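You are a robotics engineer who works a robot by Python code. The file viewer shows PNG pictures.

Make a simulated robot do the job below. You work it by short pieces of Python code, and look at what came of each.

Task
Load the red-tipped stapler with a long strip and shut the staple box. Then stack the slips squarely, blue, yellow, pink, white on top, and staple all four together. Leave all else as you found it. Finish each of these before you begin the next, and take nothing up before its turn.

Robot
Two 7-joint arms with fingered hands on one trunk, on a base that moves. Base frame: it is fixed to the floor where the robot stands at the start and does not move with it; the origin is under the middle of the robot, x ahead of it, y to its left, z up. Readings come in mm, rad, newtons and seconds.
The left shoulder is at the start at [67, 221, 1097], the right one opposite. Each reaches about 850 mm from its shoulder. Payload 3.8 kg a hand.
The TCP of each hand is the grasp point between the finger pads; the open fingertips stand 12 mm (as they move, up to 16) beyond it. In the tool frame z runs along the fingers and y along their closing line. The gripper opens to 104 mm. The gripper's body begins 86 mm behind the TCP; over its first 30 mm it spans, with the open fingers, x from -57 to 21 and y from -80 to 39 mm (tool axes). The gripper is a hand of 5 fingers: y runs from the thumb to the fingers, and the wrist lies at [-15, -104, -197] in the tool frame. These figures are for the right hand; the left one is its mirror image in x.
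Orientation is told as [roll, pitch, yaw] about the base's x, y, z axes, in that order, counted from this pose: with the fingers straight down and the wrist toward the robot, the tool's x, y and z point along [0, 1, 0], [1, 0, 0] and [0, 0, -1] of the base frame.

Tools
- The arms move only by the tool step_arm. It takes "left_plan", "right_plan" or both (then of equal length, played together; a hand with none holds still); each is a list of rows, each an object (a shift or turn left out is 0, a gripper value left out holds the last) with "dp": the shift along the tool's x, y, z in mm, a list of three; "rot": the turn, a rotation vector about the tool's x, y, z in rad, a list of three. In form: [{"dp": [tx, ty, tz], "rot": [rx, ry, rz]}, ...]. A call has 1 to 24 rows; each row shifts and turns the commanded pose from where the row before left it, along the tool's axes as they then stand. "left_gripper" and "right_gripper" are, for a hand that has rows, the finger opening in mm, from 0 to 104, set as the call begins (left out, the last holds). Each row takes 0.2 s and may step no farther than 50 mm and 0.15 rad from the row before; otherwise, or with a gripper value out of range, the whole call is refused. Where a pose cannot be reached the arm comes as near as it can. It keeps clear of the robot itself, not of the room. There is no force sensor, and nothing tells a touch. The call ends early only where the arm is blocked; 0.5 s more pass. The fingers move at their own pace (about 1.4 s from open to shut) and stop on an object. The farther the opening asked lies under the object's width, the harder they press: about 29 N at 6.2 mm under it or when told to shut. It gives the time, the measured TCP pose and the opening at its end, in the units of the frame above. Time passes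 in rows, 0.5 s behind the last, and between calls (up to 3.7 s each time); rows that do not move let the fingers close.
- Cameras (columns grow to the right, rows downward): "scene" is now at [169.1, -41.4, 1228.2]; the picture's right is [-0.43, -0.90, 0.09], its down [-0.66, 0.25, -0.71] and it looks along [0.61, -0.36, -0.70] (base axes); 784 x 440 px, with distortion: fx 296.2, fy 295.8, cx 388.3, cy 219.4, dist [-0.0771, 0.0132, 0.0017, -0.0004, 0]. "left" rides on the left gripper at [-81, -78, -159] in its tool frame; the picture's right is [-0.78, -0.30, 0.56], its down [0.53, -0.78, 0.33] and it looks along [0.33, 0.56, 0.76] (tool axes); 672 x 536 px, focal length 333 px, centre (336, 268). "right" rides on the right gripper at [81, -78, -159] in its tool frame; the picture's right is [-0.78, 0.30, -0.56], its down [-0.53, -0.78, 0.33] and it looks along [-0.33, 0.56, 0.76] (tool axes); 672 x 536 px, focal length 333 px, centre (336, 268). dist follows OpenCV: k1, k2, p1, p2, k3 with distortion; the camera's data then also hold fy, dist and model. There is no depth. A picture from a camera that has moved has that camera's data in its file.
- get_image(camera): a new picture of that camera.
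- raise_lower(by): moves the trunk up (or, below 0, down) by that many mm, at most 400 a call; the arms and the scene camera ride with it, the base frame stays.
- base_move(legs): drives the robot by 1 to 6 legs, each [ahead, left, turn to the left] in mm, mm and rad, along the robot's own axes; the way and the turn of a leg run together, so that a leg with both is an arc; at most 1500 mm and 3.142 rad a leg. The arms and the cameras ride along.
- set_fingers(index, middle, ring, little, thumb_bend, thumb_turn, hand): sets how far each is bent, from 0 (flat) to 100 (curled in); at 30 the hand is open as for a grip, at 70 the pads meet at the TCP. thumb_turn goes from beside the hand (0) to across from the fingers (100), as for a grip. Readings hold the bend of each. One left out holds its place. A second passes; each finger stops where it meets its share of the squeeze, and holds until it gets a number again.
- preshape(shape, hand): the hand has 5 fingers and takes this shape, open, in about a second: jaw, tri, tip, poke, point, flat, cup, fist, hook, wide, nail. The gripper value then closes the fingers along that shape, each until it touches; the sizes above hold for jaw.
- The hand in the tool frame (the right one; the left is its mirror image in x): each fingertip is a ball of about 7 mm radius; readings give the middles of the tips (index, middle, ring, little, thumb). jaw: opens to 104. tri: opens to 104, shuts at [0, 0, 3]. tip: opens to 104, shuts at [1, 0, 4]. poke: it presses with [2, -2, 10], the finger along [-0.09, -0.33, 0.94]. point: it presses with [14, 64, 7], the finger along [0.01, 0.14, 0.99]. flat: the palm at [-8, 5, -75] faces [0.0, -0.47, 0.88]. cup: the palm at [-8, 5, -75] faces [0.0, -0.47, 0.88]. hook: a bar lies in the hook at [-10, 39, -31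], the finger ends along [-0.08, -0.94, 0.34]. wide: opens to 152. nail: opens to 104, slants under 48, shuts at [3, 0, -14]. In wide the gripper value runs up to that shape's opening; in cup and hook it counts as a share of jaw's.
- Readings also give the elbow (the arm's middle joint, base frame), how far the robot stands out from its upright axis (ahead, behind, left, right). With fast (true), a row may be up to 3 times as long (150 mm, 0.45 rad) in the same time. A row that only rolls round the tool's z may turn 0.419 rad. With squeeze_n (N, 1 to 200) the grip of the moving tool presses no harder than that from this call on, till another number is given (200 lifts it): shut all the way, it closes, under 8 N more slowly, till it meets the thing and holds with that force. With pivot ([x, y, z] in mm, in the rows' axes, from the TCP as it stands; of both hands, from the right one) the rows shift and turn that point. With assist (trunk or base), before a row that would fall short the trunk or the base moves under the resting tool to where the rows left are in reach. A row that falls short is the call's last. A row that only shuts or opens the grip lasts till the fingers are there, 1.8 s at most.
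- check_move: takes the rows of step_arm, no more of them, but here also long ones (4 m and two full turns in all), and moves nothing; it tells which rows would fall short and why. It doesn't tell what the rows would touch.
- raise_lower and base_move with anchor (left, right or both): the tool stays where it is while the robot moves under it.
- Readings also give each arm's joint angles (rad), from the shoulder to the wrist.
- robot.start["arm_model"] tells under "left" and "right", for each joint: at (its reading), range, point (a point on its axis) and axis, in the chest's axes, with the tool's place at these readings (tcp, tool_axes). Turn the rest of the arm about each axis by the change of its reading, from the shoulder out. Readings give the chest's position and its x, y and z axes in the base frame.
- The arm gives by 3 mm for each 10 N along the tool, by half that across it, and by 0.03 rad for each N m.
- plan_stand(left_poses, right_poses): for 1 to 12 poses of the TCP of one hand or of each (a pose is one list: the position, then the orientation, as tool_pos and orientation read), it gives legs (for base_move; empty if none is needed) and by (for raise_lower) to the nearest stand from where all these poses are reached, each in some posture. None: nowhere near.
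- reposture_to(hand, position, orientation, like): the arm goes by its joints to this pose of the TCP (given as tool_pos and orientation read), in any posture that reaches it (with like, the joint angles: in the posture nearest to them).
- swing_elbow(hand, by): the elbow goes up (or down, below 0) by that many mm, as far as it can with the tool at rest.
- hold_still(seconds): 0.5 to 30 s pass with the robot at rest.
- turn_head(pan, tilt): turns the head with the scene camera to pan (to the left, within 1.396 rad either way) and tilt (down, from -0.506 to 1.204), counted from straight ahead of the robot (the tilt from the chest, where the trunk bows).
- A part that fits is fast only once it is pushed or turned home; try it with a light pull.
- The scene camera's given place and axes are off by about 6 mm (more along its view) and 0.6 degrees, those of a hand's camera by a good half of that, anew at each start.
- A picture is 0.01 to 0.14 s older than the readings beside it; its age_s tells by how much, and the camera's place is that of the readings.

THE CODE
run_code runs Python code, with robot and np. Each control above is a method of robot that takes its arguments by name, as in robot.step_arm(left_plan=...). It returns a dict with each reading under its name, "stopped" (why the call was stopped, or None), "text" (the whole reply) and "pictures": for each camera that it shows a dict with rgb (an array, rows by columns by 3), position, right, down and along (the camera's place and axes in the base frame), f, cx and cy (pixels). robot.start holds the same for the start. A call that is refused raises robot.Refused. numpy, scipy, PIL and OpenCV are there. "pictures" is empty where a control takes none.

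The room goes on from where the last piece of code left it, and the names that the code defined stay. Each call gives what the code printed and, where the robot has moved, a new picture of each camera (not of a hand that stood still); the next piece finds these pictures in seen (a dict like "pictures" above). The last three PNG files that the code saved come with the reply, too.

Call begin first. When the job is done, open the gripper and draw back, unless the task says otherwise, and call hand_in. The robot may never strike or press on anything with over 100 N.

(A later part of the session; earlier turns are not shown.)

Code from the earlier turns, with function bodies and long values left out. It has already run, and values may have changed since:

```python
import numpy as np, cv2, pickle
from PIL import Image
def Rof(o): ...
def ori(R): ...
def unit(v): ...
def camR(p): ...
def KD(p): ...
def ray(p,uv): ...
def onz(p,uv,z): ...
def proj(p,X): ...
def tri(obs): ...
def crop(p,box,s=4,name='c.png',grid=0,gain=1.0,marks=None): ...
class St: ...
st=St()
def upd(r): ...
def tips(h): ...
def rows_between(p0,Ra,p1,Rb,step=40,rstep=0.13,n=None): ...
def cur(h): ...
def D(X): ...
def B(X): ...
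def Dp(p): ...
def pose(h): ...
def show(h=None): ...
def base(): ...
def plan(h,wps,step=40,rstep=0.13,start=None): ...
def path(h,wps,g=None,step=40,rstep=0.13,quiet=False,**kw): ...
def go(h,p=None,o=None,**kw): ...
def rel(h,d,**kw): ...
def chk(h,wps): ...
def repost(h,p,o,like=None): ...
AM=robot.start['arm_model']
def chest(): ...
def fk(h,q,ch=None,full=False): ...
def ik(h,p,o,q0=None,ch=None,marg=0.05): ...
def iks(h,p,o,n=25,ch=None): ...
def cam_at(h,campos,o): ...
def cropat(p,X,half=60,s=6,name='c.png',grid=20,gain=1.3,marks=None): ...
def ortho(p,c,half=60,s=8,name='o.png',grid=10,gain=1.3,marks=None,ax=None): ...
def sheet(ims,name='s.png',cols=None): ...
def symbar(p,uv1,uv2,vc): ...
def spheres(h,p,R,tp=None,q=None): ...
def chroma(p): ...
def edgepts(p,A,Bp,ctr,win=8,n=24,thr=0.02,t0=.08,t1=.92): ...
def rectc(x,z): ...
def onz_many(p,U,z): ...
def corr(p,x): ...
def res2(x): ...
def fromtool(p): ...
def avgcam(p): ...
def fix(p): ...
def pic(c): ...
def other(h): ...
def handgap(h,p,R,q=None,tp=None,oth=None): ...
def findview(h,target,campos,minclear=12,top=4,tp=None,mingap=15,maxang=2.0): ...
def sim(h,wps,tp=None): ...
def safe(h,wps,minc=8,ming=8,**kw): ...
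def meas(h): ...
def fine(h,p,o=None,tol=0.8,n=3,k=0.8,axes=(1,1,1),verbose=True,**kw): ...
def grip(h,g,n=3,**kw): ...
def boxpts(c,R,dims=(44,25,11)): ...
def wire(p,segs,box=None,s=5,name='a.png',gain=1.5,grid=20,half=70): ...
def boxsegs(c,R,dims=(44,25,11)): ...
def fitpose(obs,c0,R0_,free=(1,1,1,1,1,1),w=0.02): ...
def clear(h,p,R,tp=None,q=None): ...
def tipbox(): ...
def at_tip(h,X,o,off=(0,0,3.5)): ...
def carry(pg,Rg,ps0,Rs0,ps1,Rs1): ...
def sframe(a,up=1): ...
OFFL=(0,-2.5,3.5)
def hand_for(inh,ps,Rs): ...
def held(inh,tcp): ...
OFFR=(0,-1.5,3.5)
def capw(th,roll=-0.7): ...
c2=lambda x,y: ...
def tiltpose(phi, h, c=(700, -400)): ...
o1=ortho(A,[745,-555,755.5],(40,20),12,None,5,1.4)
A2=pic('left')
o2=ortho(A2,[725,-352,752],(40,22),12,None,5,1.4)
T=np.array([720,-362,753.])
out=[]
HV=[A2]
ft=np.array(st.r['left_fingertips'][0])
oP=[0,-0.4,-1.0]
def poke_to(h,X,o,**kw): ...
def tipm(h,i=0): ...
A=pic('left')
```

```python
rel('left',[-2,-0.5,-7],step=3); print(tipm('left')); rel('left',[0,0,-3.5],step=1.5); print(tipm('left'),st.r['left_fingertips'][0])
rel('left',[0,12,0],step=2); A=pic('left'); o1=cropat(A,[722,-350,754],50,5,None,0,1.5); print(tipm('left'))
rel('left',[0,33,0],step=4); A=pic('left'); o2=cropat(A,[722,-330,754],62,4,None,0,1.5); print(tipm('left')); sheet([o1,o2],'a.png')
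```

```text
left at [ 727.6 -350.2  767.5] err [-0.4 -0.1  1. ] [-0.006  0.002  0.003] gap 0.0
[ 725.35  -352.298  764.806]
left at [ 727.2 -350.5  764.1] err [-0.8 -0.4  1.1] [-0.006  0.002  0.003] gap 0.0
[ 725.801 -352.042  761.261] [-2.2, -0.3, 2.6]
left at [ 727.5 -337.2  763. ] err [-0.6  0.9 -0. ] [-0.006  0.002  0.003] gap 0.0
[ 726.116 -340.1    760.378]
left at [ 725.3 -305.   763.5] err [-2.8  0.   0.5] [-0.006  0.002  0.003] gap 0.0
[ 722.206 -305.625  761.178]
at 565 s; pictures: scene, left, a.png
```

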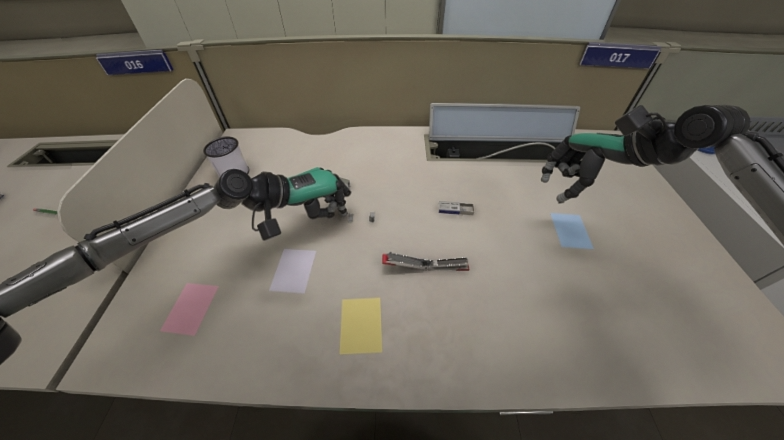

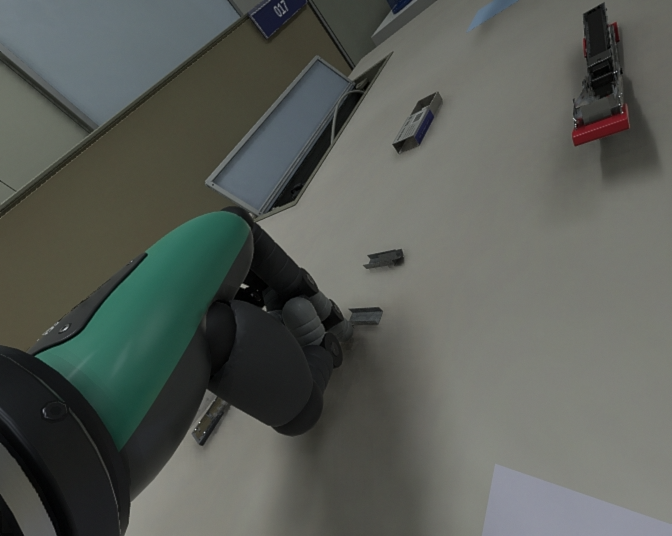

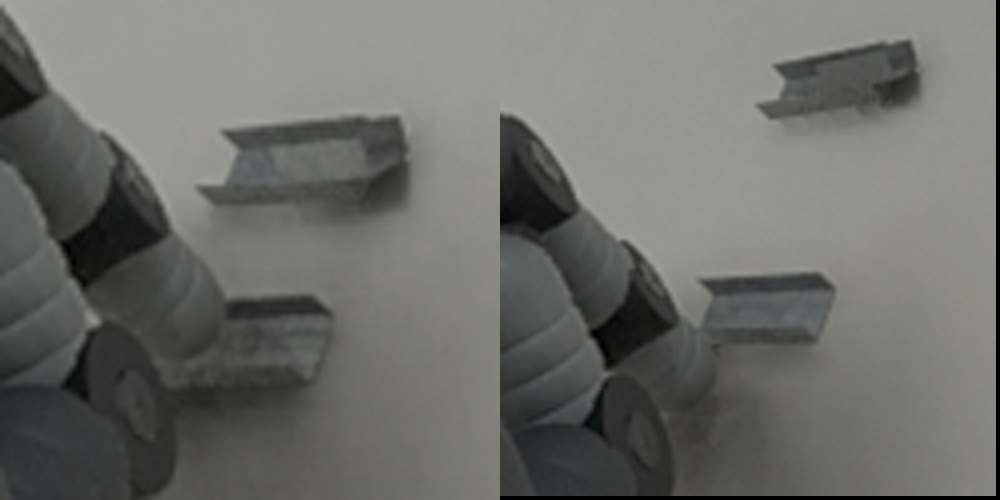

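```python
rel('left',[0,0,14],step=5); ft=np.array(st.r['left_fingertips'][0])
fine('left',at_tip('left',[707,-365,773],oP,ft),oP,tol=0.8,n=2)
A=pic('left'); o1=ortho(A,[712,-350,754],(40,30),7,None,5,1.5,marks=[[*tipm('left')[:2],754]])
rel('left',[0,0,-9],step=3); t=tipm('left'); print(t); rel('left',[707-t[0],-365-t[1],760-t[2]],step=1.5); print(tipm('left'))
rel('left',[-10,0,-1],step=1.5); A=pic('left'); o2=cropat(A,[708,-362,754],42,5,None,0,1.5); print(tipm('left'))
sheet([o1,o2],'a.png')
```

```text
left at [ 726.3 -305.8  777.8] err [-1.7 -0.7  0.8] [-0.005  0.002  0.003] gap 0.0
left fine [ 709.6 -363.   775.7] err [ 0.8 -0.5  0.2] [-0.007  0.002  0.003] it 2 cmd [ 711.5 -363.4  774.8]
left at [ 709.1 -361.6  766.3] err [-2.4  1.8  0.5] [-0.006  0.     0.004] gap 0.0
[ 707.954 -364.303  763.547]
left at [ 709.7 -364.8  763.2] err [-0.8 -0.7  0.9] [-0.006  0.     0.001] gap 0.0
[ 707.509 -366.775  759.437]
left at [ 699.4 -364.3  762.1] err [-1.1 -0.2  0.8] [-0.009  0.003  0.004] gap 0.0
[ 698.443 -366.629  759.174]
at 573 s; pictures: scene, left, a.png
```

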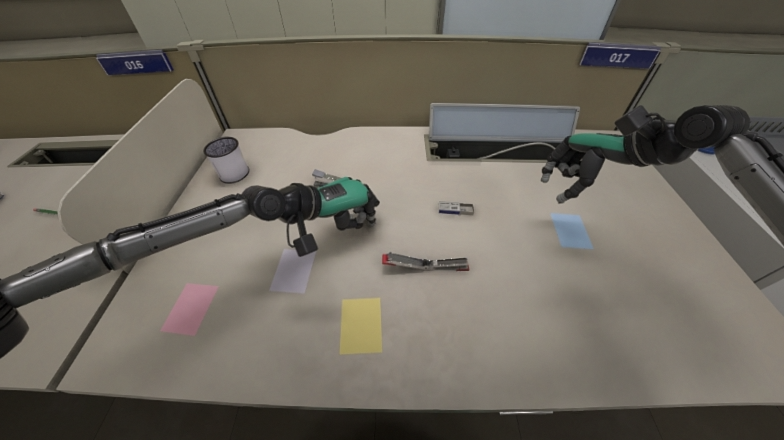

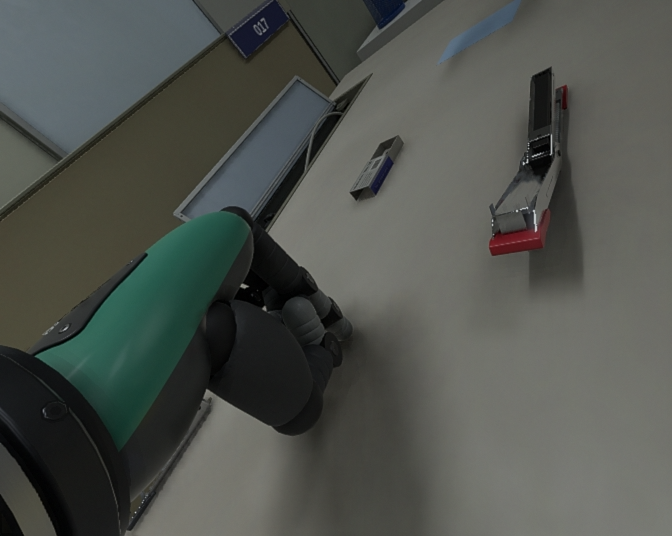

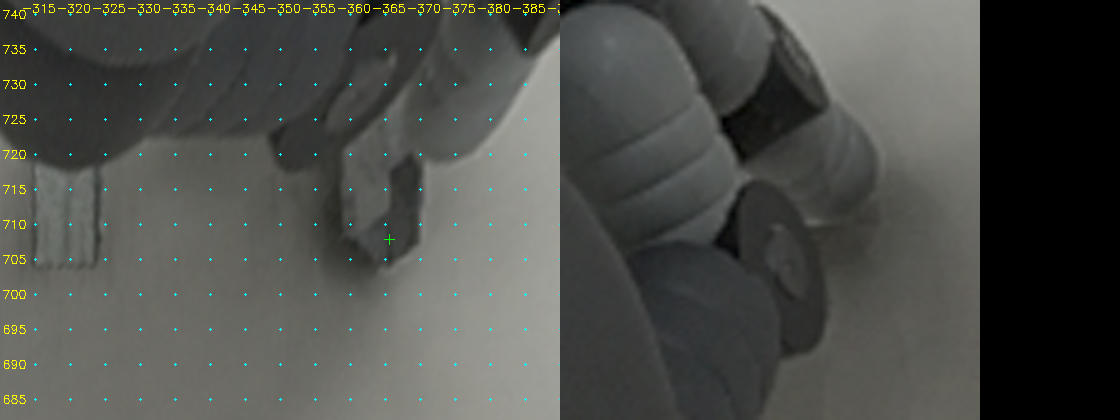

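```python
rel('left',[-12,0,-0.5],step=2); rel('left',[0,0,15],step=4)
safe('left',[([700,-340,810],[0,-0.3,-0.6]),([765,-285,795],[0,0,0])],minc=10)
A=pic('left'); ortho(A,[708,-345,752],(45,38),10,'a.png',5,1.4)
```

```text
left at [ 686.9 -363.9  760.8] err [-1.6  0.1  0. ] [-0.006  0.002  0.002] gap 0.0
left at [ 686.9 -363.4  776.8] err [-1.7  0.7  1. ] [-0.006  0.002  0.002] gap 0.0
left at [ 761.6 -285.   796.8] err [-3.4  0.   1.8] [-0.009  0.003 -0.001] gap 0.0
at 578 s; pictures: scene, left, a.png
```

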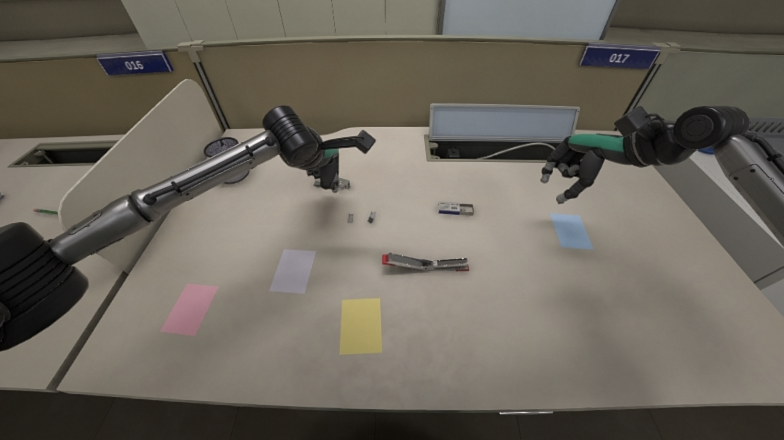

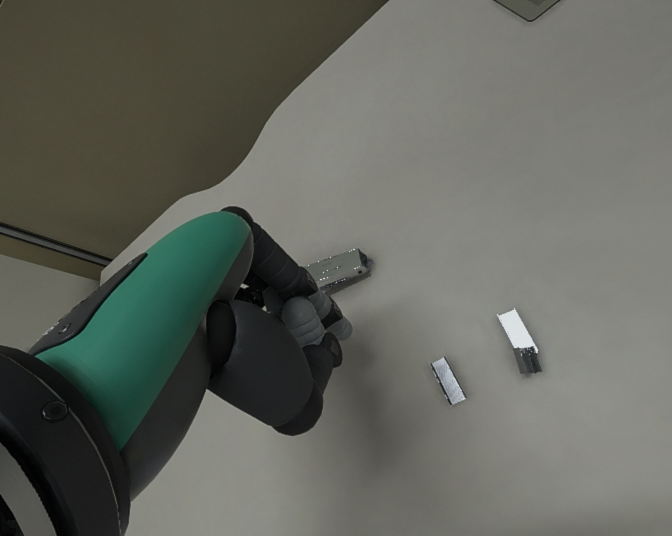

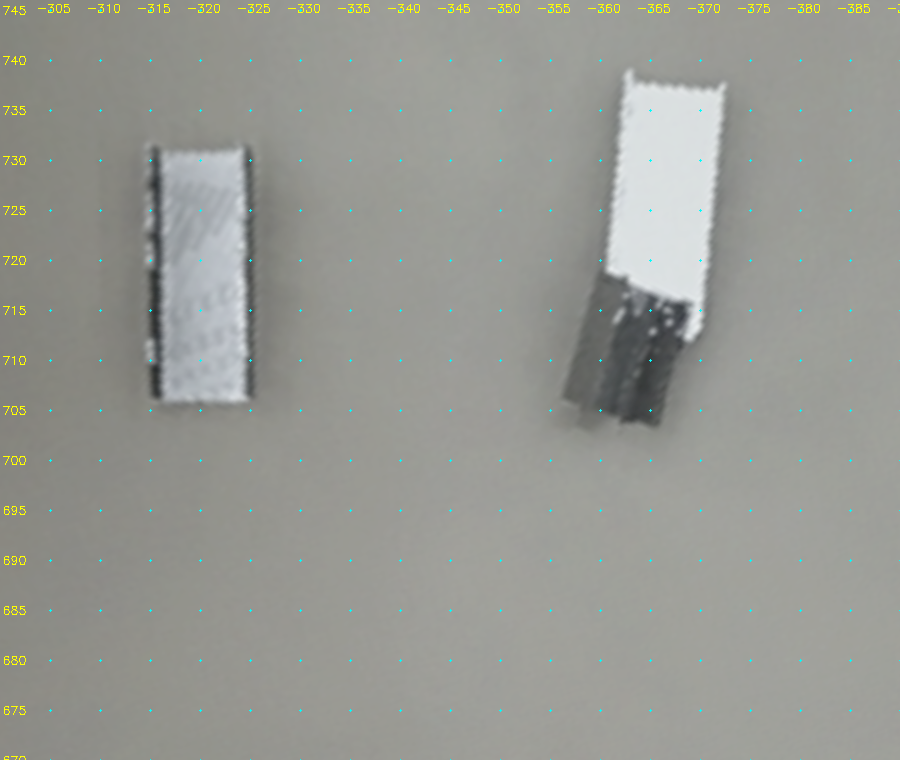

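```python
safe('left',[([700,-200,860],[-0.3,-0.2,-0.5])],minc=10)
upd(robot.preshape(shape='nail',hand='left')); grip('left',20)
safe('right',[([700,-500,840],[0,0,0]),([718,-325,800],[0,0,0])],ming=15)
upd(robot.preshape(shape='nail',hand='right')); grip('right',36)
ft=np.array(st.r['right_fingertips']); mid=ft[[0,4]].mean(0); print(ft[[0,4]],mid)
fine('right',at_tip('right',[718.5,-320.2,775],[0,0,0],mid),[0,0,0],tol=0.8,n=2)
A2=pic('right'); A=pic('left'); P,R=A2['tcp']; T=P+A2['ft']['right'][[0,4]]@R.T; print(T)
sheet([ortho(A2,[718,-320,752],(25,35),8,None,5,1.4,marks=[[*t[:2],752] for t in T]),cropat(A,[718,-320,762],56,5,None,0,1.5)],'a.png')
```

```text
left at [ 699.1 -198.8  859.2] err [-0.9  1.2 -0.8] [-0.01  -0.     0.001] gap 0.0
left gap 20.6 idx [-3.2, 17.1, -13.9] thumb [-2.0, -18.6, -15.0] pos [ 699.4 -199.4  858.8]
right at [ 718.5 -324.5  801.9] err [0.5 0.5 1.9] [ 0.    -0.005  0.001] gap 37.6
right gap 36.6 idx [2.2, 24.6, -14.0] thumb [2.8, -26.3, -15.4] pos [ 718.6 -324.3  801.7]
[[  2.2  24.6 -14. ]
 [  2.8 -26.3 -15.4]] [  2.5   -0.85 -14.7 ]
right fine [ 718.2 -322.6  760.2] err [-1.2  0.1 -0.1] [ 0.001 -0.005  0.001] it 2 cmd [ 717.6 -323.5  759.5]
[[ 742.72  -320.447  774.373]
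 [ 691.813 -319.874  775.507]]
at 591 s; pictures: scene, right, left, a.png
```

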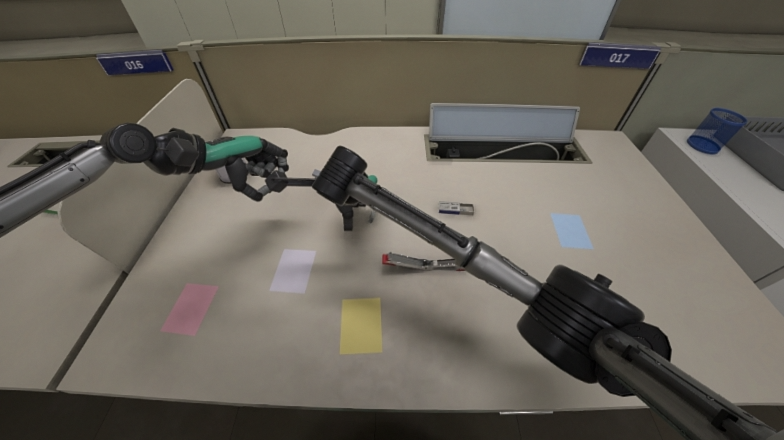

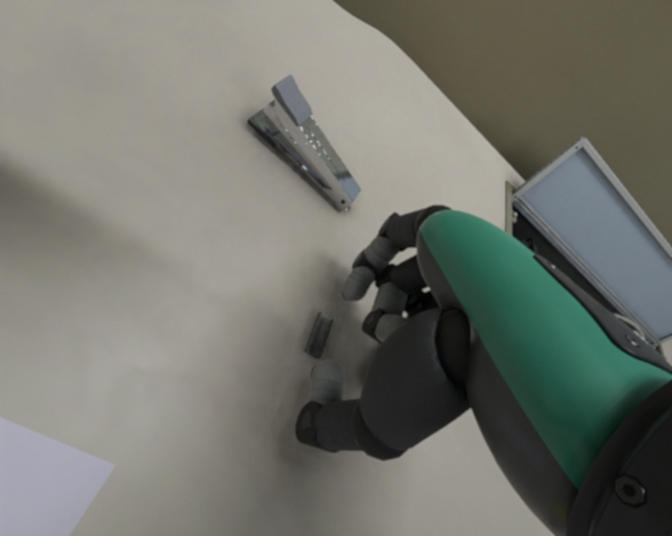

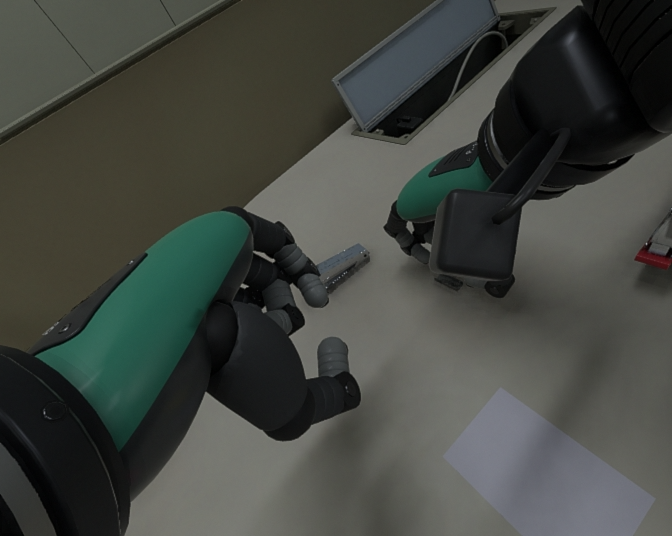

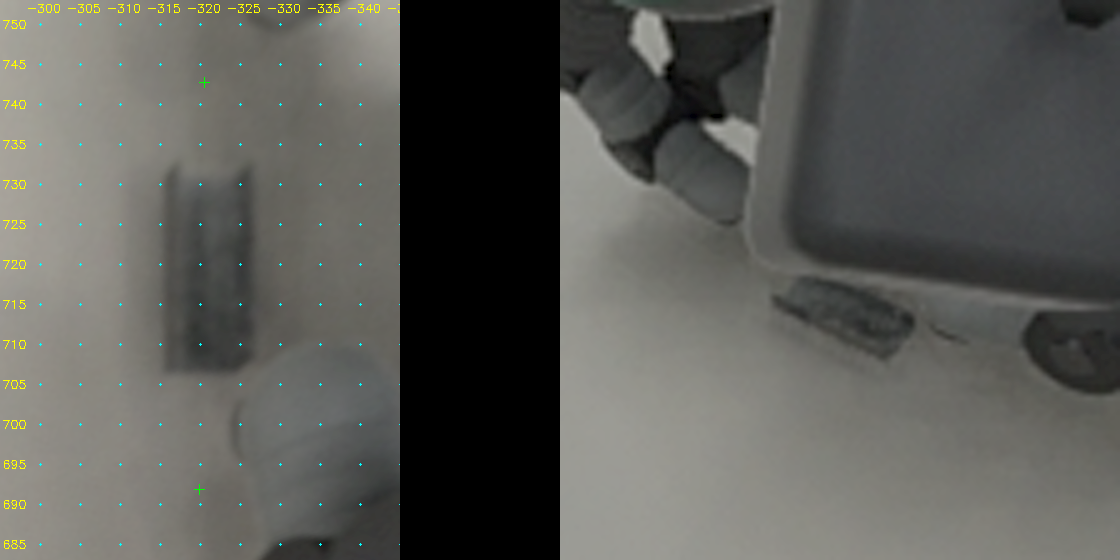

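```python
rel('right',[1.5,-0.6,-9],step=3); P=meas('right')[0]; print(P)
tg=at_tip('right',[719,-321,760.3],[0,0,0],mid); print(tg)
rel('right',np.r_[(tg-P)[:2]*0.8,(tg-P)[2]-0.5],step=1.5); print(meas('right')[0],st.r['right_fingertips'][0],st.r['right_fingertips'][4])
grip('right',0,10,squeeze_n=4)
A2=pic('right'); o1=cropat(A2,[719,-321,755],45,6,None,0,1.5)
rel('right',[0,0,16],step=4); A2=pic('right'); o2=cropat(A2,[719,-321,771],45,6,None,0,1.5); sheet([o1,o2],'a.png'); print(st.r['right_fingertips'][0],st.r['right_fingertips'][4])
```

```text
right at [ 721.  -324.4  751.3] err [ 2.  -0.4  0.8] [ 0.    -0.005  0.001] gap 36.6
[ 721.726 -324.755  751.167]
[ 719.85 -323.5   745.6 ]
right at [ 719.5 -322.4  745.3] err [1.9 0.7 0.8] [ 0.    -0.005  0.001] gap 36.6
[ 719.566 -323.563  745.101] [2.2, 24.6, -14.0] [2.8, -26.3, -15.4]
right gap 17.8 idx [2.4, 16.5, -13.4] thumb [3.0, -19.0, -13.7] pos [ 719.5 -322.3  745.8]
right at [ 720.6 -324.   760.8] err [ 3.1 -1.   0.3] [ 0.    -0.005  0.001] gap 17.3
[2.4, 16.5, -13.4] [3.0, -19.0, -13.7]
at 599 s; pictures: scene, right, a.png
```

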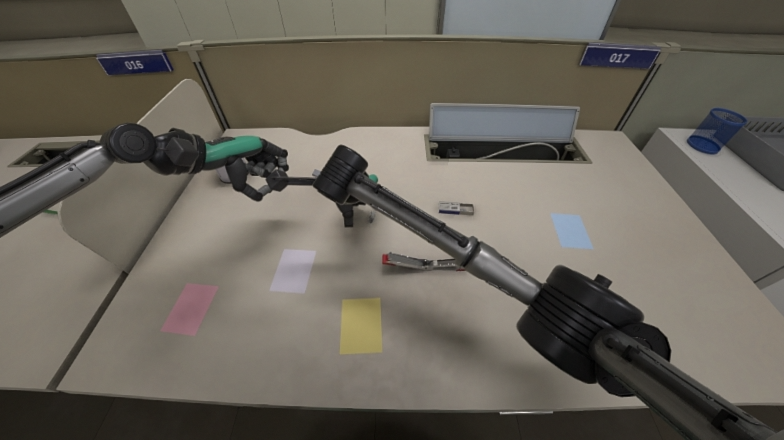

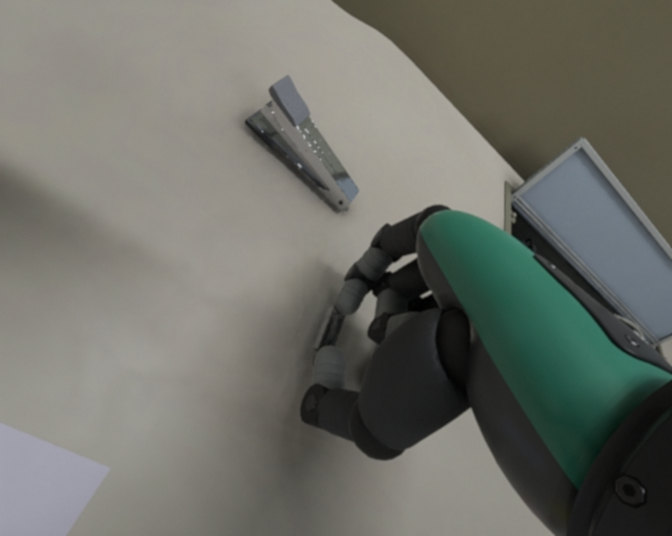

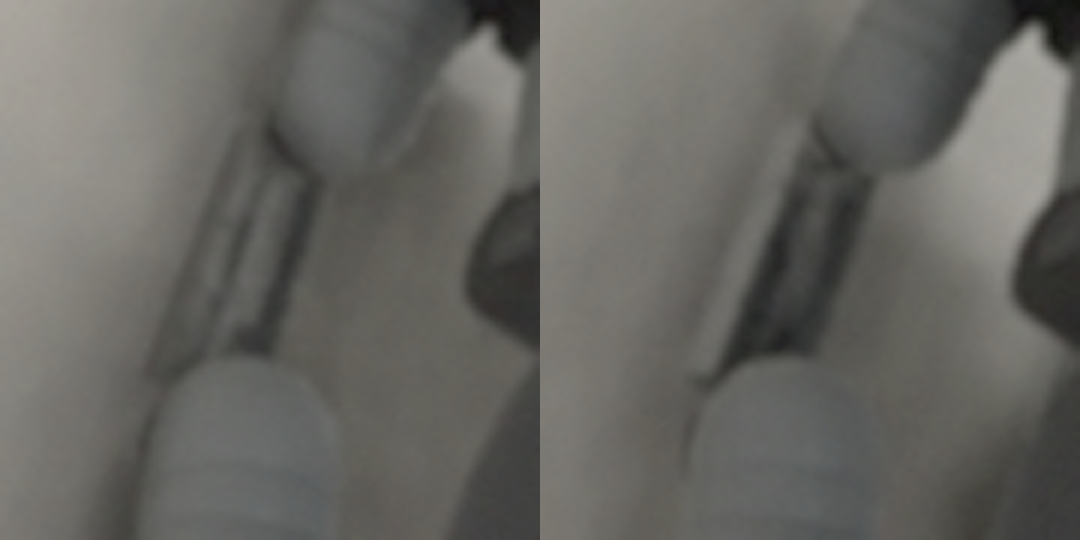

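```python
import time
show(); print(base())
pl=pic('left'); pr=pic('right'); pS=pic('scene')
Image.fromarray(pl['rgb']).save('l.png'); Image.fromarray(pr['rgb']).save('r.png'); Image.fromarray(pS['rgb']).save('s.png')
print(st.r['right_fingertips'], st.r['left_fingertips'])
print(st.r.keys())
import inspect
print(OFFL,OFFR)
```

```text
left [ 699.4 -198.2  860. ] [-0.31  -0.204 -0.495] gap 20.6 nail q [ 1.11  1.16 -1.    1.76  1.68 -0.73 -0.07] elb [ 310.   71. 1024.]
right [ 720.6 -324.   760.8] [-0.    -0.005  0.001] gap 17.3 nail q [ 1.05  0.   -1.04  1.31  0.18 -1.42  1.01] elb [ 429. -605.  914.]
(array([ 133. , -415.7]), 0.009)
[[2.4, 16.5, -13.4], [-8.7, -3.3, -54.1], [-25.0, -5.4, -62.0], [-37.0, -7.3, -67.7], [3.0, -19.0, -13.7]] [[-3.2, 17.1, -13.9], [8.2, -4.2, -46.7], [25.7, -7.1, -54.9], [35.9, -7.8, -62.5], [-2.0, -18.6, -15.0]]
dict_keys(['stopped', 'text', 'time', 'left_tool_pos', 'left_orientation', 'left_finger_gap', 'left_shape', 'left_bend', 'left_fingertips', 'left_joint angles', 'left_elbow', 'right_tool_pos', 'right_orientation', 'right_finger_gap', 'right_shape', 'right_bend', 'right_fingertips', 'right_joint angles', 'right_elbow', "right joints allow a turn about the tool's z of", 'trunk travel left (down, up)', 'robot x, y, heading', 'stands out', 'chest position', 'chest axes', 'head pan, tilt', 'pictures'])
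(0, -2.5, 3.5) (0, -1.5, 3.5)
at 599 s; pictures: l.png, r.png, s.png
```

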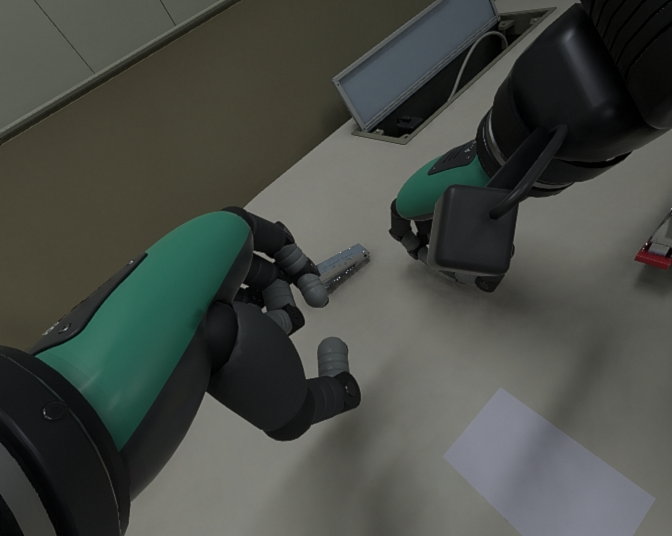

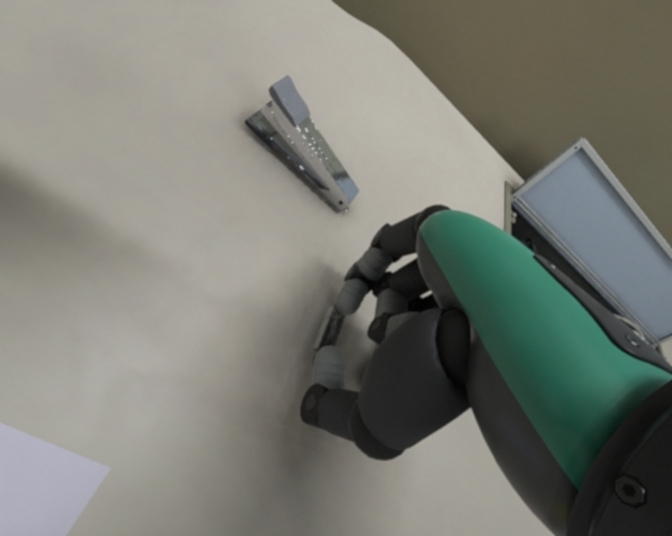

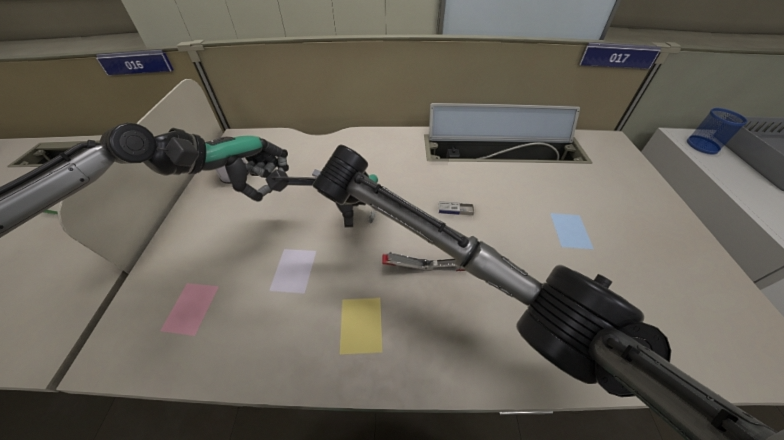

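```python
P,R=pr['tcp']
X=P+R@np.array([2.7,-1.2,-6.5])
a=cropat(pr,X,45,8,None,20,1.6)
sheet([a],'a.png')
print(P,ori(R))
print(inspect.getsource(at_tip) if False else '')
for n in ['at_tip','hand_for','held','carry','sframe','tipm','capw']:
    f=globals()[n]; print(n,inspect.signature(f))
```

```text
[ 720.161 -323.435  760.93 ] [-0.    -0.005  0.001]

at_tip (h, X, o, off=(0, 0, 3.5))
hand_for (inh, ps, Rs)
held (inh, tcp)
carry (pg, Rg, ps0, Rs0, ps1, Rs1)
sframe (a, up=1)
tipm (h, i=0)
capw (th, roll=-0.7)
at 599 s; pictures: a.png
```

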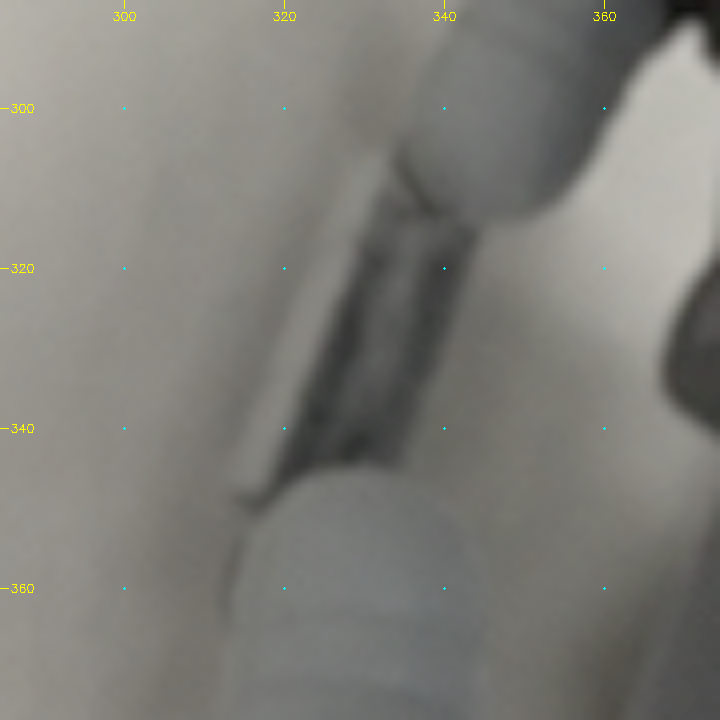

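```python
SR=np.array([2.7,-1.2,-6.4])   # strip centre in right tool
SL=np.array([-2.7,-0.8,-4.9])  # wanted strip centre in left tool (legs 1.5 beyond the nails)
F1=np.array([[0,1,0],[1,0,0],[0,0,-1.]]).T   # xL=yR, yL=xR
F2=np.array([[0,-1,0],[-1,0,0],[0,0,-1.]]).T
ch=chest(); rs=np.random.RandomState(1); res=[]
def marg(h,q):
    rg=np.array(AM[h]['range']); return float(np.minimum(q-rg[:,0],rg[:,1]-q).min())
t0=time.time()
for it in range(4000):
    X=np.array([rs.uniform(560,720),rs.uniform(-380,-250),rs.uniform(800,880)])
    o=[rs.uniform(0.8,2.2),rs.uniform(-1.2,0.9),rs.uniform(-0.6,0.6)]
    RR=Rof(o); RL=RR@F1
    pR=X-RR@SR; pL=X-RL@SL
    if clear('right',pR,RR).min()<25 or clear('left',pL,RL).min()<25: continue
    qR,e=ik('right',pR,RR,None,ch,0.15)
    if e>1: continue
    qL,e=ik('left',pL,RL,None,ch,0.15)
    if e>1: continue
    c=min(clear('right',pR,RR,None,qR).min(),clear('left',pL,RL,None,qL).min())
    if c<25: continue
    res.append((round(X[2]),X.round(0),np.round(o,2),ori(RL).round(2),round(c),round(marg('right',qR),2),round(marg('left',qL),2),qR.round(2),qL.round(2)))
    if time.time()-t0>40: break
print(it,len(res))
res.sort(key=lambda x:x[0]-200*min(x[5],x[6],0.35))
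for r in res[:12]: print(*r)
print(np.array(AM['right']['range']).T, np.array(AM['left']['range']).T)
```

```text
3999 39
861 [ 695. -349.  861.] [1.94 0.47 0.37] [-0.96 -0.98 -0.33] 26 0.44 0.34 [ 0.51  0.03 -0.25  1.38  1.58 -0.96  0.73] [ 0.53  0.51 -0.45  1.44  2.52 -0.8  -1.35]
864 [ 619. -372.  864.] [2.   0.86 0.54] [-1.22 -0.64 -0.01] 38 0.43 0.59 [ 0.33  0.03 -0.15  1.74  1.28 -1.32  1.3 ] [ 0.14  0.52 -0.33  1.92  2.18 -0.42 -0.79]
857 [ 647. -290.  857.] [2.   0.61 0.6 ] [-1.04 -0.84 -0.07] 27 0.31 0.31 [ 0.5  -0.09 -0.27  1.39  1.43 -1.14  0.9 ] [ 0.17  0.67 -0.25  1.8   2.56 -0.55 -1.26]
867 [ 714. -377.  867.] [2.11 0.87 0.53] [-1.16 -0.58 -0.14] 33 0.37 0.5 [ 0.58 -0.03 -0.09  1.39  1.3  -1.25  1.26] [ 0.63  0.57 -0.61  1.53  2.36 -0.5  -0.77]
873 [ 646. -361.  873.] [2.14 0.61 0.23] [-0.91 -0.76 -0.61] 33 0.48 0.32 [ 0.19  0.08 -0.31  1.79  1.42 -0.66  1.09] [ 0.69  0.73 -0.7   1.57  2.54 -0.81 -1.06]
865 [ 652. -348.  865.] [ 2.04  0.55 -0.18] [-0.94 -0.86 -0.94] 29 0.48 0.27 [ 0.11  0.08 -0.5   1.87  0.52 -0.21  1.8 ] [ 0.95  0.51 -0.8   1.04  2.59 -1.39 -1.18]
872 [ 668. -355.  872.] [2.13 0.82 0.28] [-1.11 -0.62 -0.43] 40 0.36 0.3 [ 0.26 -0.04 -0.21  1.78  1.11 -0.91  1.43] [ 0.72  0.71 -0.72  1.5   2.56 -0.78 -0.88]
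878 [ 671. -371.  878.] [1.85 0.49 0.3 ] [-1.09 -1.01 -0.25] 27 0.52 0.32 [ 0.42  0.12 -0.25  1.61  1.46 -0.96  0.9 ] [ 0.47  0.47 -0.43  1.53  2.54 -0.78 -1.35]
871 [ 684. -365.  871.] [ 1.94  0.41 -0.31] [-0.87 -1.03 -1.08] 32 0.48 0.28 [ 0.18  0.07 -0.46  1.8   0.36 -0.16  1.81] [ 1.17  0.22 -0.8   0.46  2.58 -1.72 -1.4 ]
861 [ 635. -319.  861.] [2.18 0.77 0.28] [-1.04 -0.63 -0.5 ] 27 0.36 0.22 [ 0.16 -0.04 -0.33  1.81  1.12 -0.74  1.38] [ 0.64  0.86 -0.71  1.59  2.64 -0.82 -0.97]
872 [ 652. -369.  872.] [ 2.02  0.57 -0.16] [-0.97 -0.86 -0.89] 38 0.54 0.27 [ 0.11  0.14 -0.46  1.93  0.64 -0.29  1.74] [ 0.92  0.51 -0.79  1.12  2.59 -1.3  -1.15]
876 [ 693. -311.  876.] [ 2.11  0.68 -0.03] [-1.   -0.73 -0.8 ] 42 0.36 0.29 [ 0.27 -0.04 -0.46  1.71  0.74 -0.38  1.69] [ 1.02  0.54 -0.8   0.94  2.57 -1.37 -1.04]
[[-1.152 -0.401 -2.566  0.035 -2.862 -2.007 -3.002]
 [ 2.967  2.566  2.566  2.513  2.862  2.007  3.002]] [[-1.152 -0.401 -2.566  0.035 -2.862 -2.007 -3.002]
 [ 2.967  2.566  2.566  2.513  2.862  2.007  3.002]]
at 599 s; pictures: none, as the robot has not moved
```

```python
XH=np.array([670,-335,872.]); oR=[2.0,0.75,0.5]
RR=Rof(oR); RL=RR@F1; pR=XH-RR@SR; pL=XH-RL@SL
print(pR,pL,ori(RL)); print(RR); 
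pLpre=pL-RL[:,2]*110
print(pLpre, sim('left',[((690,-170,900),None),(pLpre,RL)]))
print(sim('right',[((700,-340,860),None),((670,-345,885),Rof([1.0,0.3,0.2])),(pR,RR)]))
```

```text
[ 667.566 -328.418  871.334] [ 673.245 -338.684  869.2  ] [-1.151 -0.728 -0.091]
[[ 0.743  0.642 -0.187]
 [-0.068  0.351  0.934]
 [ 0.665 -0.682  0.304]]
[ 652.674 -235.946  902.694] (0.0, 52.6, -14.9, array([ 0.26,  0.94, -0.29,  1.77,  2.83, -0.64, -1.13]))
(0.0, 31.5, 31.0, array([ 0.48, -0.09, -0.15,  1.52,  1.26, -1.22,  1.15]))
at 599 s; pictures: none, as the robot has not moved
```

```python
ok=safe('left',[((680,-150,900),None),(pL-RL[:,2]*190,RL)],minc=20,ming=12)
if ok: ok=safe('right',[((700,-345,840),None),((670,-350,880),Rof([1.0,0.3,0.2])),(pR,RR)],minc=0,ming=12,step=25,rstep=0.1)
show(); print(st.r['right_fingertips'])
pl=pic('left'); pr=pic('right')
P,R=pr['tcp']; X=P+R@SR
sheet([cropat(pr,X,45,7,None,20,1.6),cropat(pl,X,45,7,None,20,1.6)],'a.png')
```

```text
NOT MOVED left ikerr 0.1 clear -4.5 gap 43.9 [ 0.1   1.01 -0.03  1.72  2.83 -0.81 -1.03]
left [ 699.4 -198.2  860. ] [-0.31  -0.204 -0.495] gap 20.6 nail q [ 1.11  1.16 -1.    1.76  1.68 -0.73 -0.07] elb [ 310.   71. 1024.]
right [ 720.6 -324.   760.8] [-0.    -0.005  0.001] gap 17.3 nail q [ 1.05  0.   -1.04  1.31  0.18 -1.42  1.01] elb [ 429. -605.  914.]
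[[2.4, 16.5, -13.4], [-8.7, -3.3, -54.1], [-25.0, -5.4, -62.0], [-37.0, -7.3, -67.7], [3.0, -19.0, -13.7]]
at 599 s; pictures: a.png
```

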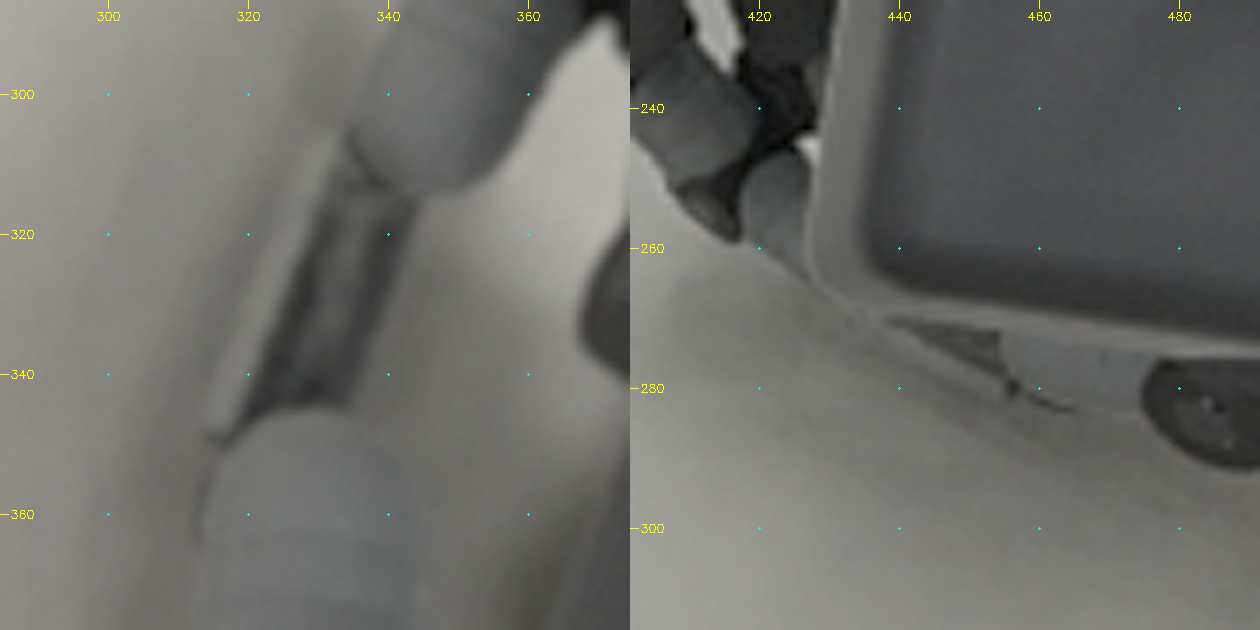

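```python
ok=safe('left',[((650,-170,900),None)],minc=20,ming=12)
if ok: ok=safe('right',[((700,-345,840),None),((670,-350,880),Rof([1.0,0.3,0.2])),(pR,RR)],minc=0,ming=12,step=25,rstep=0.1)
if ok: ok=safe('left',[(pL-RL[:,2]*70,RL)],minc=15,ming=12)
show(); print(st.r['right_fingertips'])
pl=pic('left'); pr=pic('right')
P,R=pr['tcp']; X=P+R@SR
sheet([cropat(pr,X,45,7,None,20,1.6),cropat(pl,X,45,7,None,20,1.6)],'a.png')
```

```text
left at [ 649.9 -170.4  897.3] err [-0.1 -0.4 -2.7] [-0.011  0.001  0.003] gap 20.6
right at [ 670.7 -328.8  872. ] err [ 3.1 -0.4  0.7] [-0.003 -0.01  -0.003] gap 17.3
left at [ 659.9 -272.2  892.6] err [-0.2  1.1  2.1] [-0.008 -0.003 -0.003] gap 20.6
left [ 659.9 -272.2  892.6] [-1.161 -0.732 -0.087] gap 20.6 nail q [ 0.31  0.86 -0.37  1.76  2.77 -0.59 -1.13] elb [244.  25. 903.]
right [ 670.2 -328.7  871.5] [1.994 0.752 0.496] gap 17.3 nail q [ 0.58  0.22 -0.47  1.52  1.57 -0.93  1.2 ] elb [ 329. -684.  840.]
[[2.4, 16.5, -13.4], [-8.7, -3.3, -54.1], [-25.0, -5.4, -62.0], [-37.0, -7.3, -67.7], [3.0, -19.0, -13.7]]
at 608 s; pictures: scene, right, left, a.png
```

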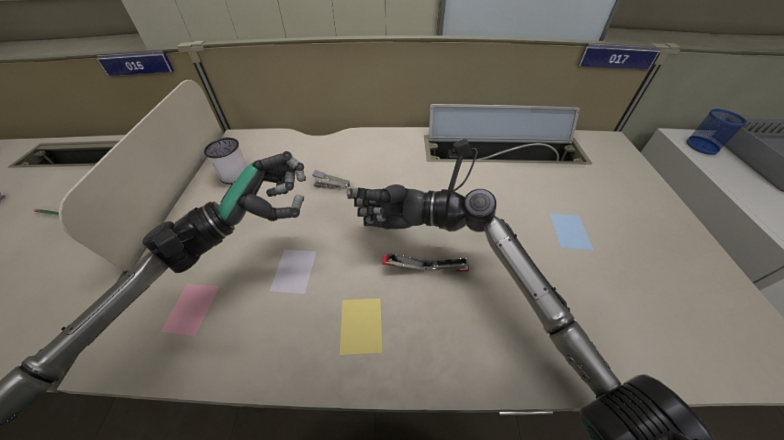

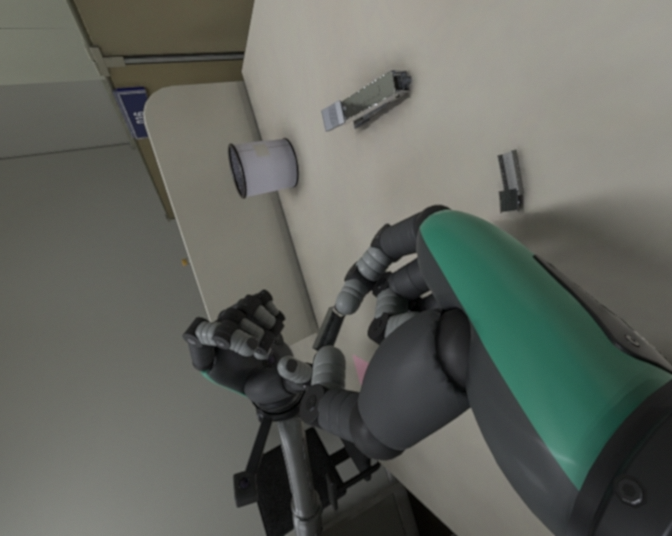

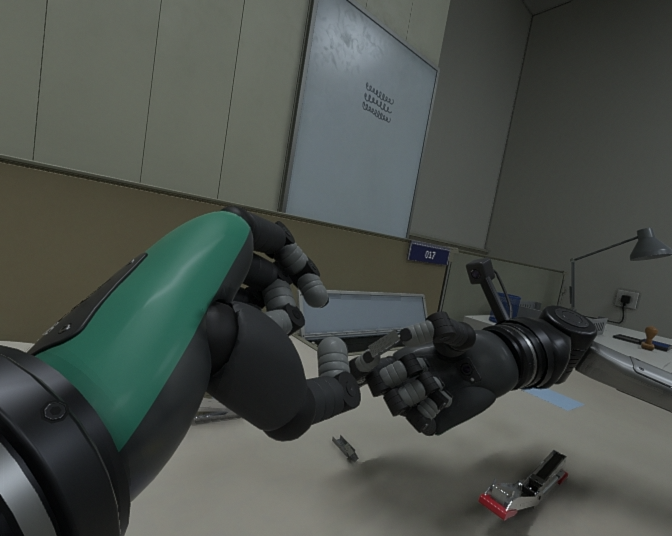

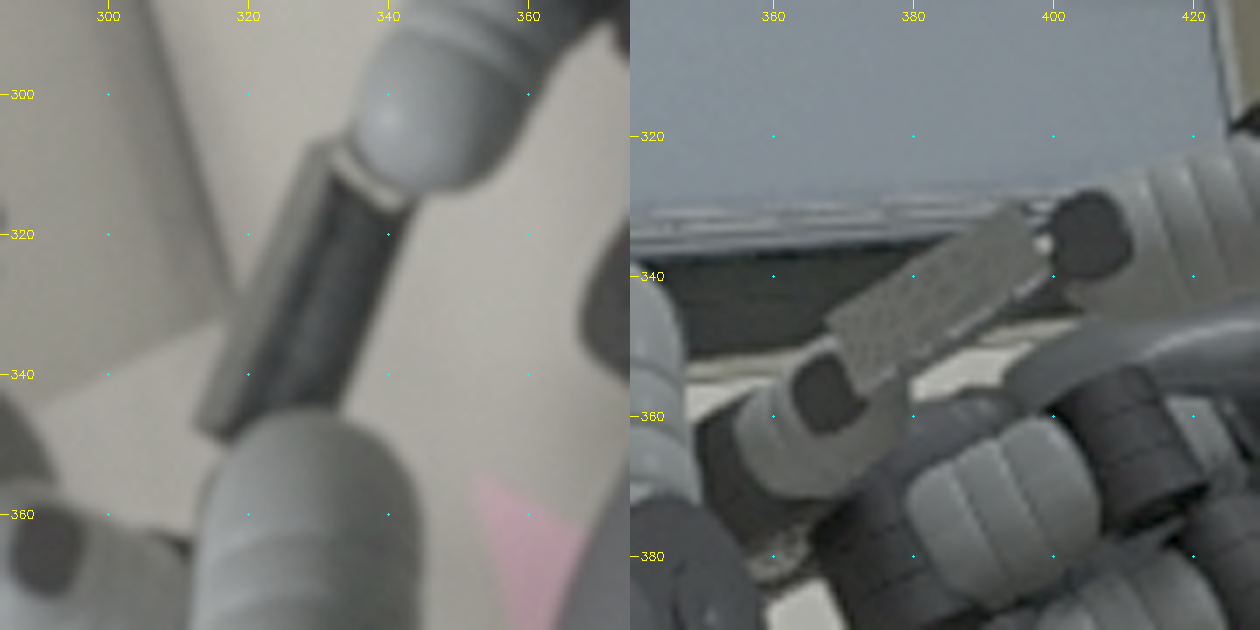

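```python
P,R=meas('right'); XH=P+R@SR; RR=R; RL=RR@F1; pL=XH-RL@SL
fine('left',pL-RL[:,2]*25,RL,tol=1.0,n=2,step=15)
pl=pic('left'); pr=pic('right')
P,R=pr['tcp']; X=P+R@SR
segs=boxsegs(X,R,(9.4,25,4.8))
sheet([wire(pr,segs,s=7,name=None,half=50,gain=1.6),wire(pl,segs,s=7,name=None,half=50,gain=1.6)],'a.png')
sheet([cropat(pr,X,50,7,None,20,1.6),cropat(pl,X,50,7,None,20,1.6)],'b.png')
```

```text
left fine [ 670.3 -315.6  877.5] err [-0.  -1.4  0.2] [-0.013 -0.002 -0.003] it 2 cmd [ 672.  -316.5  877.3]
at 611 s; pictures: scene, left, a.png, b.png
```

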